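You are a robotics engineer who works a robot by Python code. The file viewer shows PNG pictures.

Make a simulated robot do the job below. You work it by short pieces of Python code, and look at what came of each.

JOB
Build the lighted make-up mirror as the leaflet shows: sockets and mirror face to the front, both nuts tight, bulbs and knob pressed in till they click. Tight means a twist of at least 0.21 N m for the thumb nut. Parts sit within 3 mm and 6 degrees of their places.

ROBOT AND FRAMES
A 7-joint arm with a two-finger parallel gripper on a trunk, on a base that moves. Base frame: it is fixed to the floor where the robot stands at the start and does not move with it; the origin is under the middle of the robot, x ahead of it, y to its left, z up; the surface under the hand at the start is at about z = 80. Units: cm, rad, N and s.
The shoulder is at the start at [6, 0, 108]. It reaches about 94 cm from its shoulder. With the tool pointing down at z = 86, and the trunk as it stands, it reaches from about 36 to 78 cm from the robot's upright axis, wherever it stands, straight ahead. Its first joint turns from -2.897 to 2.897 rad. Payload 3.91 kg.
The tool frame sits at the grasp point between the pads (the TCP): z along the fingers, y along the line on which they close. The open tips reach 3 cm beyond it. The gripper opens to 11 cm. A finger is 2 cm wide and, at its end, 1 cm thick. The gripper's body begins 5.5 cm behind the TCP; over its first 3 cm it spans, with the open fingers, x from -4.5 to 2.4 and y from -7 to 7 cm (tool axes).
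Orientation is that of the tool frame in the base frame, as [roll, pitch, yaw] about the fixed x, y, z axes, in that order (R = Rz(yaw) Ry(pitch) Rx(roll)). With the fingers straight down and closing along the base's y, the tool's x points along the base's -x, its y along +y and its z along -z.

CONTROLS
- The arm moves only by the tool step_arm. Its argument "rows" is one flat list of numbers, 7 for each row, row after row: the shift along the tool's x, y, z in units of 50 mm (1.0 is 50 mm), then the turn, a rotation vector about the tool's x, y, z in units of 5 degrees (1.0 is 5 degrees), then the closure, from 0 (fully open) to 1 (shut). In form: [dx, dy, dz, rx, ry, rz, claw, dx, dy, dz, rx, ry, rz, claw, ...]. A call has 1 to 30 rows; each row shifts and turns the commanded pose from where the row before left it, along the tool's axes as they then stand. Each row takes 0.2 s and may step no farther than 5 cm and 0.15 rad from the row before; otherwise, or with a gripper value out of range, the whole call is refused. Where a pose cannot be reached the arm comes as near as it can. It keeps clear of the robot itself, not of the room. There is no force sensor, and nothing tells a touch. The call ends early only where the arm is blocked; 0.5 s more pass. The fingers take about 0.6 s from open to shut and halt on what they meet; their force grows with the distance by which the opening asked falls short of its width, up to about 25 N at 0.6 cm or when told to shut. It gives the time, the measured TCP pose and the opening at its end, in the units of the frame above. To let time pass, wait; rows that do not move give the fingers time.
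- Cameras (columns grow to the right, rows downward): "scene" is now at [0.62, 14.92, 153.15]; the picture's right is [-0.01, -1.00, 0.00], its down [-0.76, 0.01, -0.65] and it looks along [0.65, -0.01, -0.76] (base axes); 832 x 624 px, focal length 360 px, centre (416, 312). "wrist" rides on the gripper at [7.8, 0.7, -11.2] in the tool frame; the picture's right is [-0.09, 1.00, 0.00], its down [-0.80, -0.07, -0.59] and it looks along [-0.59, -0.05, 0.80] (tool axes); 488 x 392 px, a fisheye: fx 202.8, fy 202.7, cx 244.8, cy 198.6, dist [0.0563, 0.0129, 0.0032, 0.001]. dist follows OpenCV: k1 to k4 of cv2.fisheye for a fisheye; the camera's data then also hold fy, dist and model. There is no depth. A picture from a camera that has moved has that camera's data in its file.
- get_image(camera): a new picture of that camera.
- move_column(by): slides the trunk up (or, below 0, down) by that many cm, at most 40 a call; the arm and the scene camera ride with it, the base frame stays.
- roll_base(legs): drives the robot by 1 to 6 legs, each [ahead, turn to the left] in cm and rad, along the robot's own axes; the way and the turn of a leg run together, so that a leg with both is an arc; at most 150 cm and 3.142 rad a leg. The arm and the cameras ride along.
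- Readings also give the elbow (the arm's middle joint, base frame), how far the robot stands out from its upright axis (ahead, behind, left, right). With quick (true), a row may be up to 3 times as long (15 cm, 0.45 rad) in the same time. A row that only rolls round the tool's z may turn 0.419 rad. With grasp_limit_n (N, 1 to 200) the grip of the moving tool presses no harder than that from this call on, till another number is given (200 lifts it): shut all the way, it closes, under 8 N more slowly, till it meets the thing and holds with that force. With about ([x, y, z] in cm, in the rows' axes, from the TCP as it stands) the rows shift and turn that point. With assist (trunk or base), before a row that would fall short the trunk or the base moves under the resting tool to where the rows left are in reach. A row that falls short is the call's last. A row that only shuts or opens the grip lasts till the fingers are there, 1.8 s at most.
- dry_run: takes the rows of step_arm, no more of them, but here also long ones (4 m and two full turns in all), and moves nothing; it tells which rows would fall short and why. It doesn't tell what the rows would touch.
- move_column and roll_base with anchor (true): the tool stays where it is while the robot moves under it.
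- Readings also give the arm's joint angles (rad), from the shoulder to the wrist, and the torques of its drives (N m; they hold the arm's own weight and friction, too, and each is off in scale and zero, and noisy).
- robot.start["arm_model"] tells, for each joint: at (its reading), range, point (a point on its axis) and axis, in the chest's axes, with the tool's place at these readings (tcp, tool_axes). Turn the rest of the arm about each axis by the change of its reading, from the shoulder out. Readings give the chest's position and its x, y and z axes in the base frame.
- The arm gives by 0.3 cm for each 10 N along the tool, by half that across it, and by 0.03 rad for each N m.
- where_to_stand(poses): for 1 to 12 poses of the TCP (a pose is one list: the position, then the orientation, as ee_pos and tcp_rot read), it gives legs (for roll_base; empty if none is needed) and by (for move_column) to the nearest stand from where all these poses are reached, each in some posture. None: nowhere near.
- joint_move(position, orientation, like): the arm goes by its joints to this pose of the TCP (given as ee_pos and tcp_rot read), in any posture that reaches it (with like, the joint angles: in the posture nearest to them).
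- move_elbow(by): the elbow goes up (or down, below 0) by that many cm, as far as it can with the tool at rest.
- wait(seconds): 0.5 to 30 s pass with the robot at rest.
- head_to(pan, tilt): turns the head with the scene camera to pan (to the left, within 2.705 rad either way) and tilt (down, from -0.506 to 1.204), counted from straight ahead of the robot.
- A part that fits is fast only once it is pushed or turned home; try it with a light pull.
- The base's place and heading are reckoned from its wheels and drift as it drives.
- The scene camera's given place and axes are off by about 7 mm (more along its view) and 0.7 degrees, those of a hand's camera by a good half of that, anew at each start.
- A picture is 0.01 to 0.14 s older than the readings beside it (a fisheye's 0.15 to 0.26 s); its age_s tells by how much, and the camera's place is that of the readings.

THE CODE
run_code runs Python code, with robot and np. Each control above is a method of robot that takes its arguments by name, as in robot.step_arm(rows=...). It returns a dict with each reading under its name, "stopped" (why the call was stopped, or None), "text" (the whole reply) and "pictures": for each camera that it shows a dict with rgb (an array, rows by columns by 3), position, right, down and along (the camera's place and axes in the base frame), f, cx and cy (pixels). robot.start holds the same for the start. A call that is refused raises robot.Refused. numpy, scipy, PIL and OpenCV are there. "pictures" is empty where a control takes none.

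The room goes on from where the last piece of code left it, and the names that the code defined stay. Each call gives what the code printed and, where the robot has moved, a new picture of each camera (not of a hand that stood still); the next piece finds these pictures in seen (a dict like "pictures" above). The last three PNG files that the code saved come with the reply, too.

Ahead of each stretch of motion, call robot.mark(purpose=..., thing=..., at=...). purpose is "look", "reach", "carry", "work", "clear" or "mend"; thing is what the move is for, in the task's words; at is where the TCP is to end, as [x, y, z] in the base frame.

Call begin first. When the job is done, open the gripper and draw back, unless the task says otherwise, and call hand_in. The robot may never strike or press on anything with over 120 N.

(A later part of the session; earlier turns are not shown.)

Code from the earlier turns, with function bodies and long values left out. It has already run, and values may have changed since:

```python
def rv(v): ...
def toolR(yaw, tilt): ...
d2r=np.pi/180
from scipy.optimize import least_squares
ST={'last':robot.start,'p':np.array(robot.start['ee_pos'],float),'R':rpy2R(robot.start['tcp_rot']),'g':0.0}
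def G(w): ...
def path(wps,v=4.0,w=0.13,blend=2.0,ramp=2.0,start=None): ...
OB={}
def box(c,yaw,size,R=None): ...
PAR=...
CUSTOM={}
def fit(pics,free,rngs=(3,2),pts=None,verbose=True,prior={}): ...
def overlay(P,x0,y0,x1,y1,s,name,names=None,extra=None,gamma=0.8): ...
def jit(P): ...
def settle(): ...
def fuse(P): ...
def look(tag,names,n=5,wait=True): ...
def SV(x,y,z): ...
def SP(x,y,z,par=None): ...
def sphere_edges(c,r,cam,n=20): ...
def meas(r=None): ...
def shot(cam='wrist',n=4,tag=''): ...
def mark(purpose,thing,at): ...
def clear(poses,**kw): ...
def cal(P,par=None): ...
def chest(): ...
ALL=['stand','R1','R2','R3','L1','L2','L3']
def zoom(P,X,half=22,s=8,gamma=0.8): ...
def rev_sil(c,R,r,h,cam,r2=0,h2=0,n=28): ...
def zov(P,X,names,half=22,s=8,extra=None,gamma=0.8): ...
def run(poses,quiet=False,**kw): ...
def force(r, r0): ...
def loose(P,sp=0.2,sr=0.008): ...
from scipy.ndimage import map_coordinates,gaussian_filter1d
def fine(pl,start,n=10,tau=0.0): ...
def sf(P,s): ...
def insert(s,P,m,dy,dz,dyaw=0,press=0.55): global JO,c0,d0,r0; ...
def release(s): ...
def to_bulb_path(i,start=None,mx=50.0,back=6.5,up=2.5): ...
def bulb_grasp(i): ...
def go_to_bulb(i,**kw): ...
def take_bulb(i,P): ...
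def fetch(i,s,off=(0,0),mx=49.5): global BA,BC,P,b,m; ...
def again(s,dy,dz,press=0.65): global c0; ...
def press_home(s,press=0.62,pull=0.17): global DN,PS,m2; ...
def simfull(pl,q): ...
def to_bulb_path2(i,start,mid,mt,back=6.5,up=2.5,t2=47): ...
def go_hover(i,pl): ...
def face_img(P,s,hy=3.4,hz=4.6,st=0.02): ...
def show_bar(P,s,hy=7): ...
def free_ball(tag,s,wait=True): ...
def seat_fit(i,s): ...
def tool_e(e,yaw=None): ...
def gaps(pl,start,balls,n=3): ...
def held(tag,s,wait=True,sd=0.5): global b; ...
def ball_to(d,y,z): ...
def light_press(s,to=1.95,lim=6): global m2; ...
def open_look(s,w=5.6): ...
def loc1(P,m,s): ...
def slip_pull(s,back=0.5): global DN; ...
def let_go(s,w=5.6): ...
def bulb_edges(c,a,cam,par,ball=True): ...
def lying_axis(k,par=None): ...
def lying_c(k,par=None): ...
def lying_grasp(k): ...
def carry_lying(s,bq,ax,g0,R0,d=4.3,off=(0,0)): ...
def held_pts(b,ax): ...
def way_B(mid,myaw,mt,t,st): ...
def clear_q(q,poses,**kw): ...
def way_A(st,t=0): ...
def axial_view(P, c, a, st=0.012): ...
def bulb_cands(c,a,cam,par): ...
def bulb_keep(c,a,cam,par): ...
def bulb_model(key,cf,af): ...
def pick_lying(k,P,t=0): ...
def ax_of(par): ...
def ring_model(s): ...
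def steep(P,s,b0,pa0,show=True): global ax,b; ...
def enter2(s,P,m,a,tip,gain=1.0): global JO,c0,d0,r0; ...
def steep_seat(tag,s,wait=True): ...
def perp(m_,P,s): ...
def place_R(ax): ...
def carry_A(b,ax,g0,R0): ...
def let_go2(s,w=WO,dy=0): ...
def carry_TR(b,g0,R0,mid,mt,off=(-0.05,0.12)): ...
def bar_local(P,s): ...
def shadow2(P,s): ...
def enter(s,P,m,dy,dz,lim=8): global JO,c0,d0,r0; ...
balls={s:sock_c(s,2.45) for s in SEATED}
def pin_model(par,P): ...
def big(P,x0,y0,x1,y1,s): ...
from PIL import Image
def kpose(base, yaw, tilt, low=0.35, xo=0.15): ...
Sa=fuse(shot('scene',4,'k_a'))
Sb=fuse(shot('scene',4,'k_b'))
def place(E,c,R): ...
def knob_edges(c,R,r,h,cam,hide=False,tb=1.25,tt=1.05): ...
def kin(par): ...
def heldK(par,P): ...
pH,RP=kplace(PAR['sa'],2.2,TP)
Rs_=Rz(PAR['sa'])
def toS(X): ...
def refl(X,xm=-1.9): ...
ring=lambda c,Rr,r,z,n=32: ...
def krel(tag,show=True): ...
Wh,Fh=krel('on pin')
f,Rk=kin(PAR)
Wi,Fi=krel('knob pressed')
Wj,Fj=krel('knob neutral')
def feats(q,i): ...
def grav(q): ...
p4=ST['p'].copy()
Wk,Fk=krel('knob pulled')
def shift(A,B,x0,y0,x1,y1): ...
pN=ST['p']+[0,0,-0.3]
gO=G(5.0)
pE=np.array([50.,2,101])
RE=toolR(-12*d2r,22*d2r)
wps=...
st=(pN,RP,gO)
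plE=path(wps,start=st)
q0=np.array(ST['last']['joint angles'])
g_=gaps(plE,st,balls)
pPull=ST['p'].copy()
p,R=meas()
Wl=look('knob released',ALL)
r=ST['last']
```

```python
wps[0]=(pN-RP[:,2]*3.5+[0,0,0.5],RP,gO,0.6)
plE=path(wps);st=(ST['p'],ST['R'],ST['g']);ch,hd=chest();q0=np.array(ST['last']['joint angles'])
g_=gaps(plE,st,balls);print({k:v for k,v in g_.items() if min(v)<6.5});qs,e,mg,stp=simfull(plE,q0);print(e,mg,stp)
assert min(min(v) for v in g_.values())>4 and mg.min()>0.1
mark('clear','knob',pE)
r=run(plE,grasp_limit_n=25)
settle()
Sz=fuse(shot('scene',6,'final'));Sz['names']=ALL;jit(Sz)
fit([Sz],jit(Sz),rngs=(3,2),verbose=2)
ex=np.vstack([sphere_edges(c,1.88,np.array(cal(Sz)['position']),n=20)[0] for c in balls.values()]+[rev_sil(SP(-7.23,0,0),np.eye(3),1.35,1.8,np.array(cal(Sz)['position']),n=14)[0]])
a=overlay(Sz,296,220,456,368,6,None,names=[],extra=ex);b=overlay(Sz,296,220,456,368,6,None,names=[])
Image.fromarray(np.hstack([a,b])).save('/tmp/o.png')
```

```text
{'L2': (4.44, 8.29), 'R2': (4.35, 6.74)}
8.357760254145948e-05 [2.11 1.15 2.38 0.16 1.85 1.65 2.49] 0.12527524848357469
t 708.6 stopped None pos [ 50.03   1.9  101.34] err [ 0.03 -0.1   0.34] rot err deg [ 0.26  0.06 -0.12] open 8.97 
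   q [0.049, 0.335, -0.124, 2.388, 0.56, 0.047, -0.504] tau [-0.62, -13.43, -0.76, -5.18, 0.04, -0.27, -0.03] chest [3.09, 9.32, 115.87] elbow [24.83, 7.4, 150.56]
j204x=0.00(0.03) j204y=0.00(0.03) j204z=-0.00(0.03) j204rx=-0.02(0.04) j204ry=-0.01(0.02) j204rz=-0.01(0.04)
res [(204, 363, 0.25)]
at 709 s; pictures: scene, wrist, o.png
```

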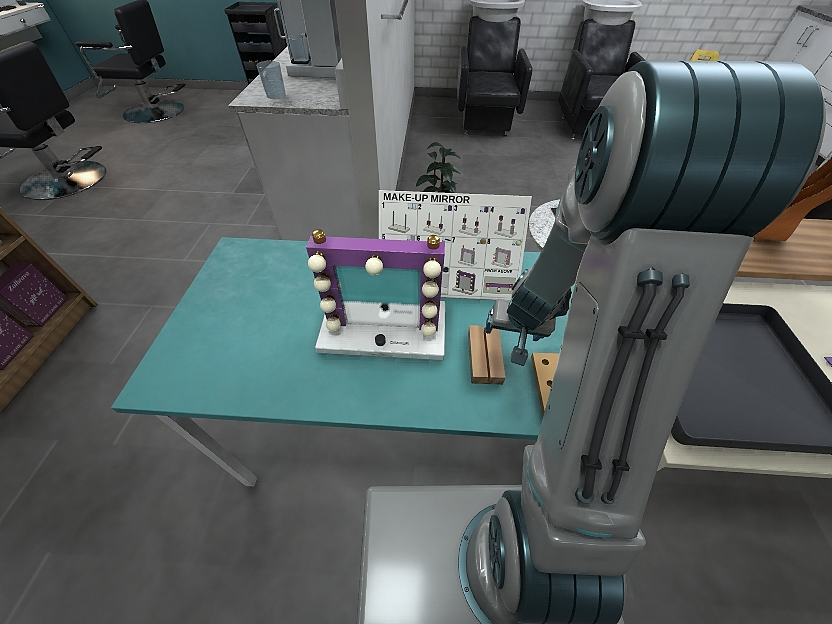

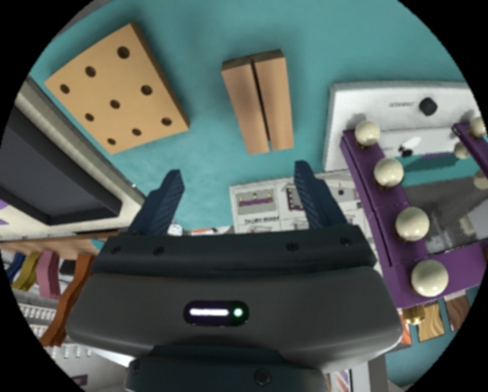

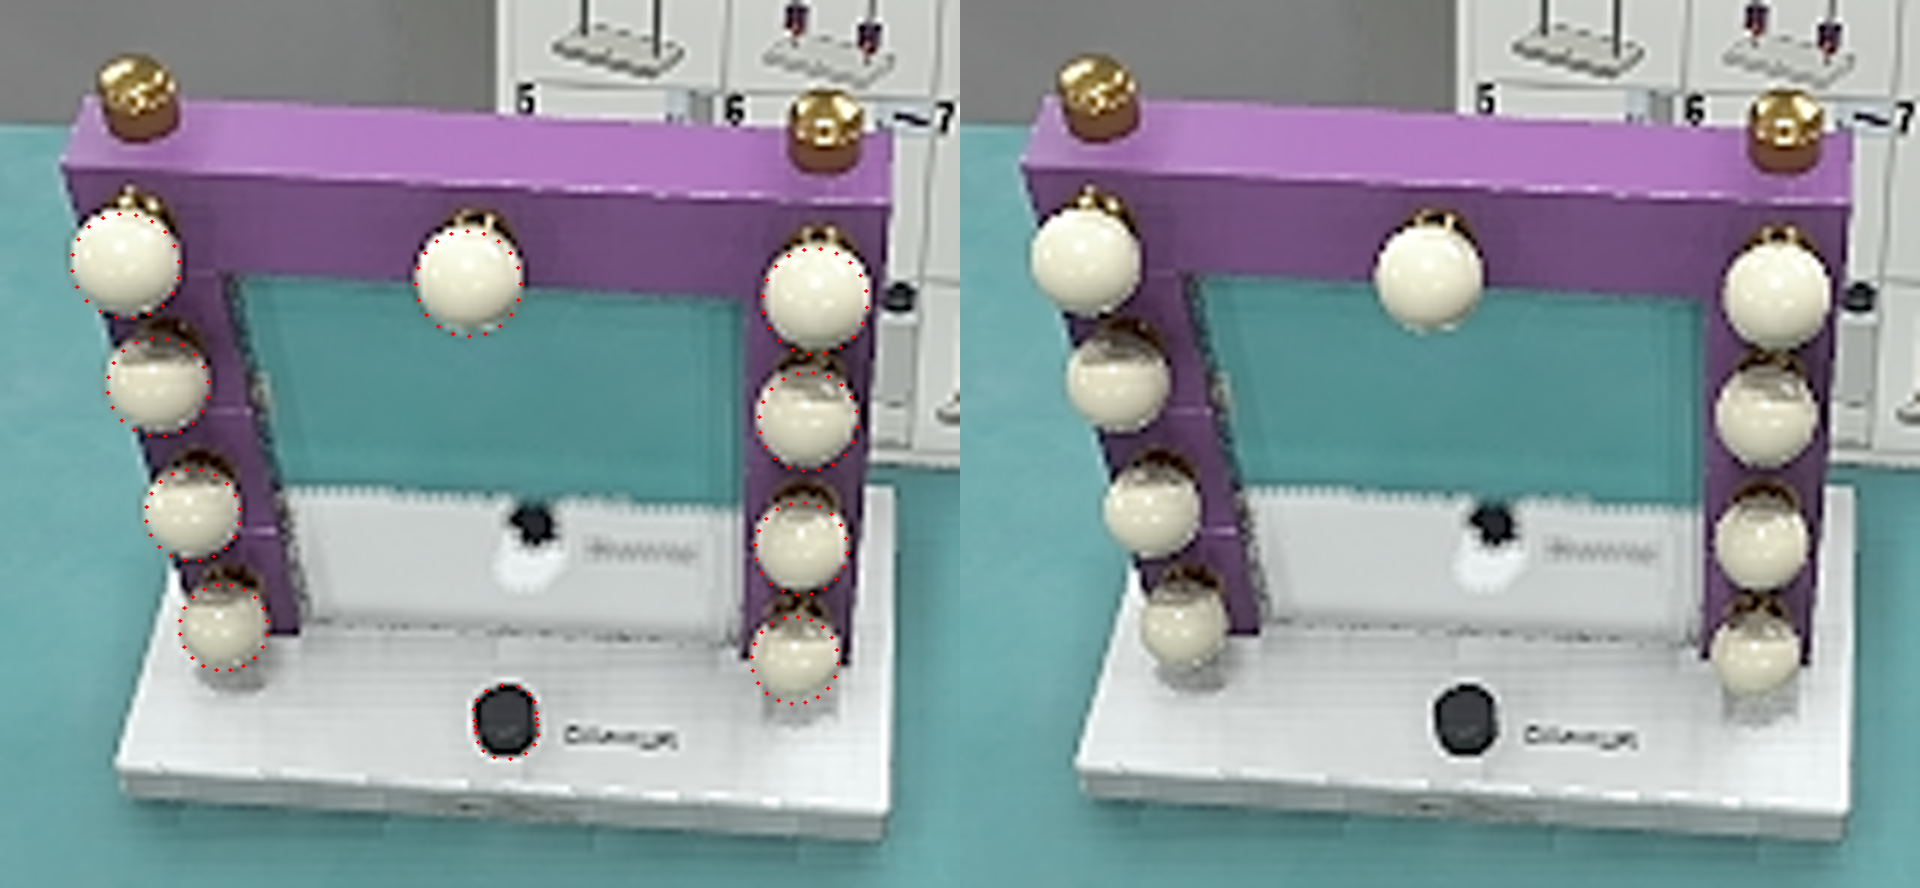

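```python
Wz=look('final',ALL,wait=False);Wz['occ']=[]
fit([Wz],jit(Wz),rngs=(3,2),verbose=2,prior=loose(Wz,0.15,0.005))
for s,c in balls.items():
    for k in 'xyz': PAR['z'+s+k]=0.
    CUSTOM['z'+s]=(lambda s:lambda par,P:(*sphere_edges(balls[s]+Rs_@[par['z'+s+k] for k in 'xyz'],1.88,np.array(P['position']),n=32),[]))(s)
for s in balls:
    pics=[Sa,Sb,Sz]+([Wz] if s in('R1','R2','R3','TR') else [])
    for P in pics: P['names']=['z'+s]
    fit(pics,['z'+s+k for k in 'xyz'],rngs=(2,2),verbose=False,prior={'z'+s+'x':(0,0.15)})
    print(s,[round(PAR['z'+s+k],2) for k in 'xyz'])
ex=np.vstack([sphere_edges(balls[s],1.88,np.array(cal(Wz)['position']),n=24)[0] for s in('R1','R2','R3','TR')]+[rev_sil(SP(-7.23,0,0),np.eye(3),1.35,1.8,np.array(cal(Wz)['position']),n=14)[0]])
overlay(Wz,310,70,488,330,4,'/tmp/o.png',names=[],extra=ex)
```

```text
j205x=-0.02(0.08) j205y=-0.13(0.06) j205z=-0.04(0.08) j205rx=-0.18(0.10) j205ry=-0.13(0.15) j205rz=0.06(0.13)
res [(205, 159, 0.42)]
R3 [0.14, 0.11, 0.15]
L1 [0.03, 0.02, 0.16]
L2 [0.02, -0.03, 0.26]
L3 [0.03, -0.03, 0.26]
R2 [0.18, 0.01, 0.12]
R1 [0.19, -0.06, 0.03]
TM [0.02, -0.06, 0.25]
TL [-0.0, -0.05, 0.22]
TR [0.07, -0.07, 0.18]
at 709 s; pictures: o.png
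```

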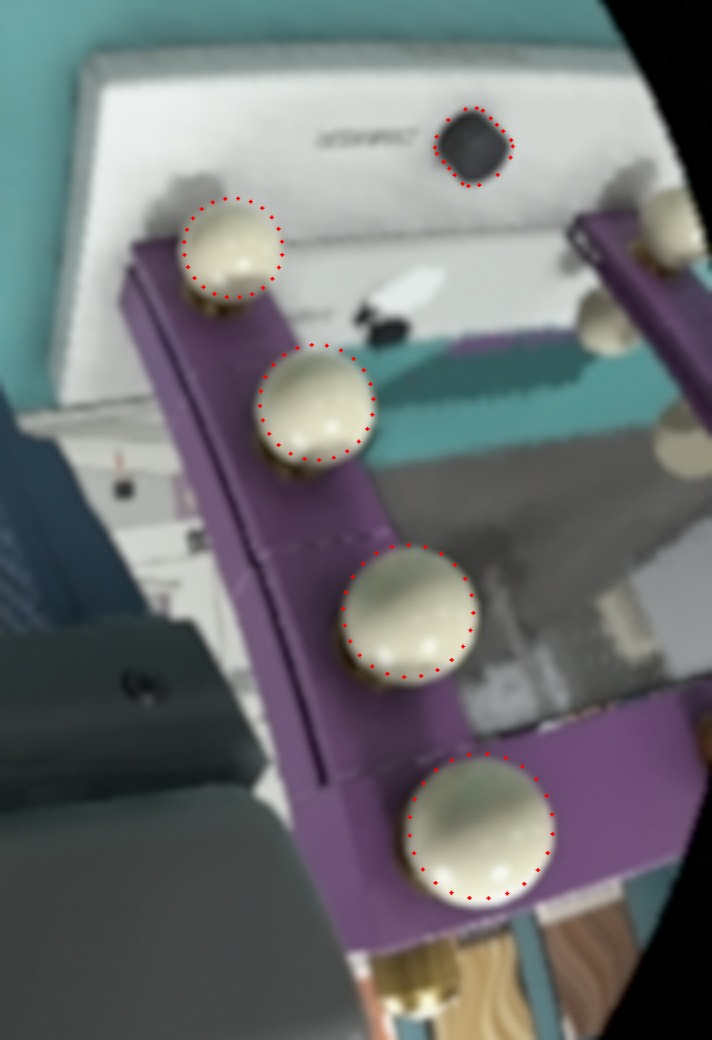

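Request:
hand_in()

```text
Handed in.
```

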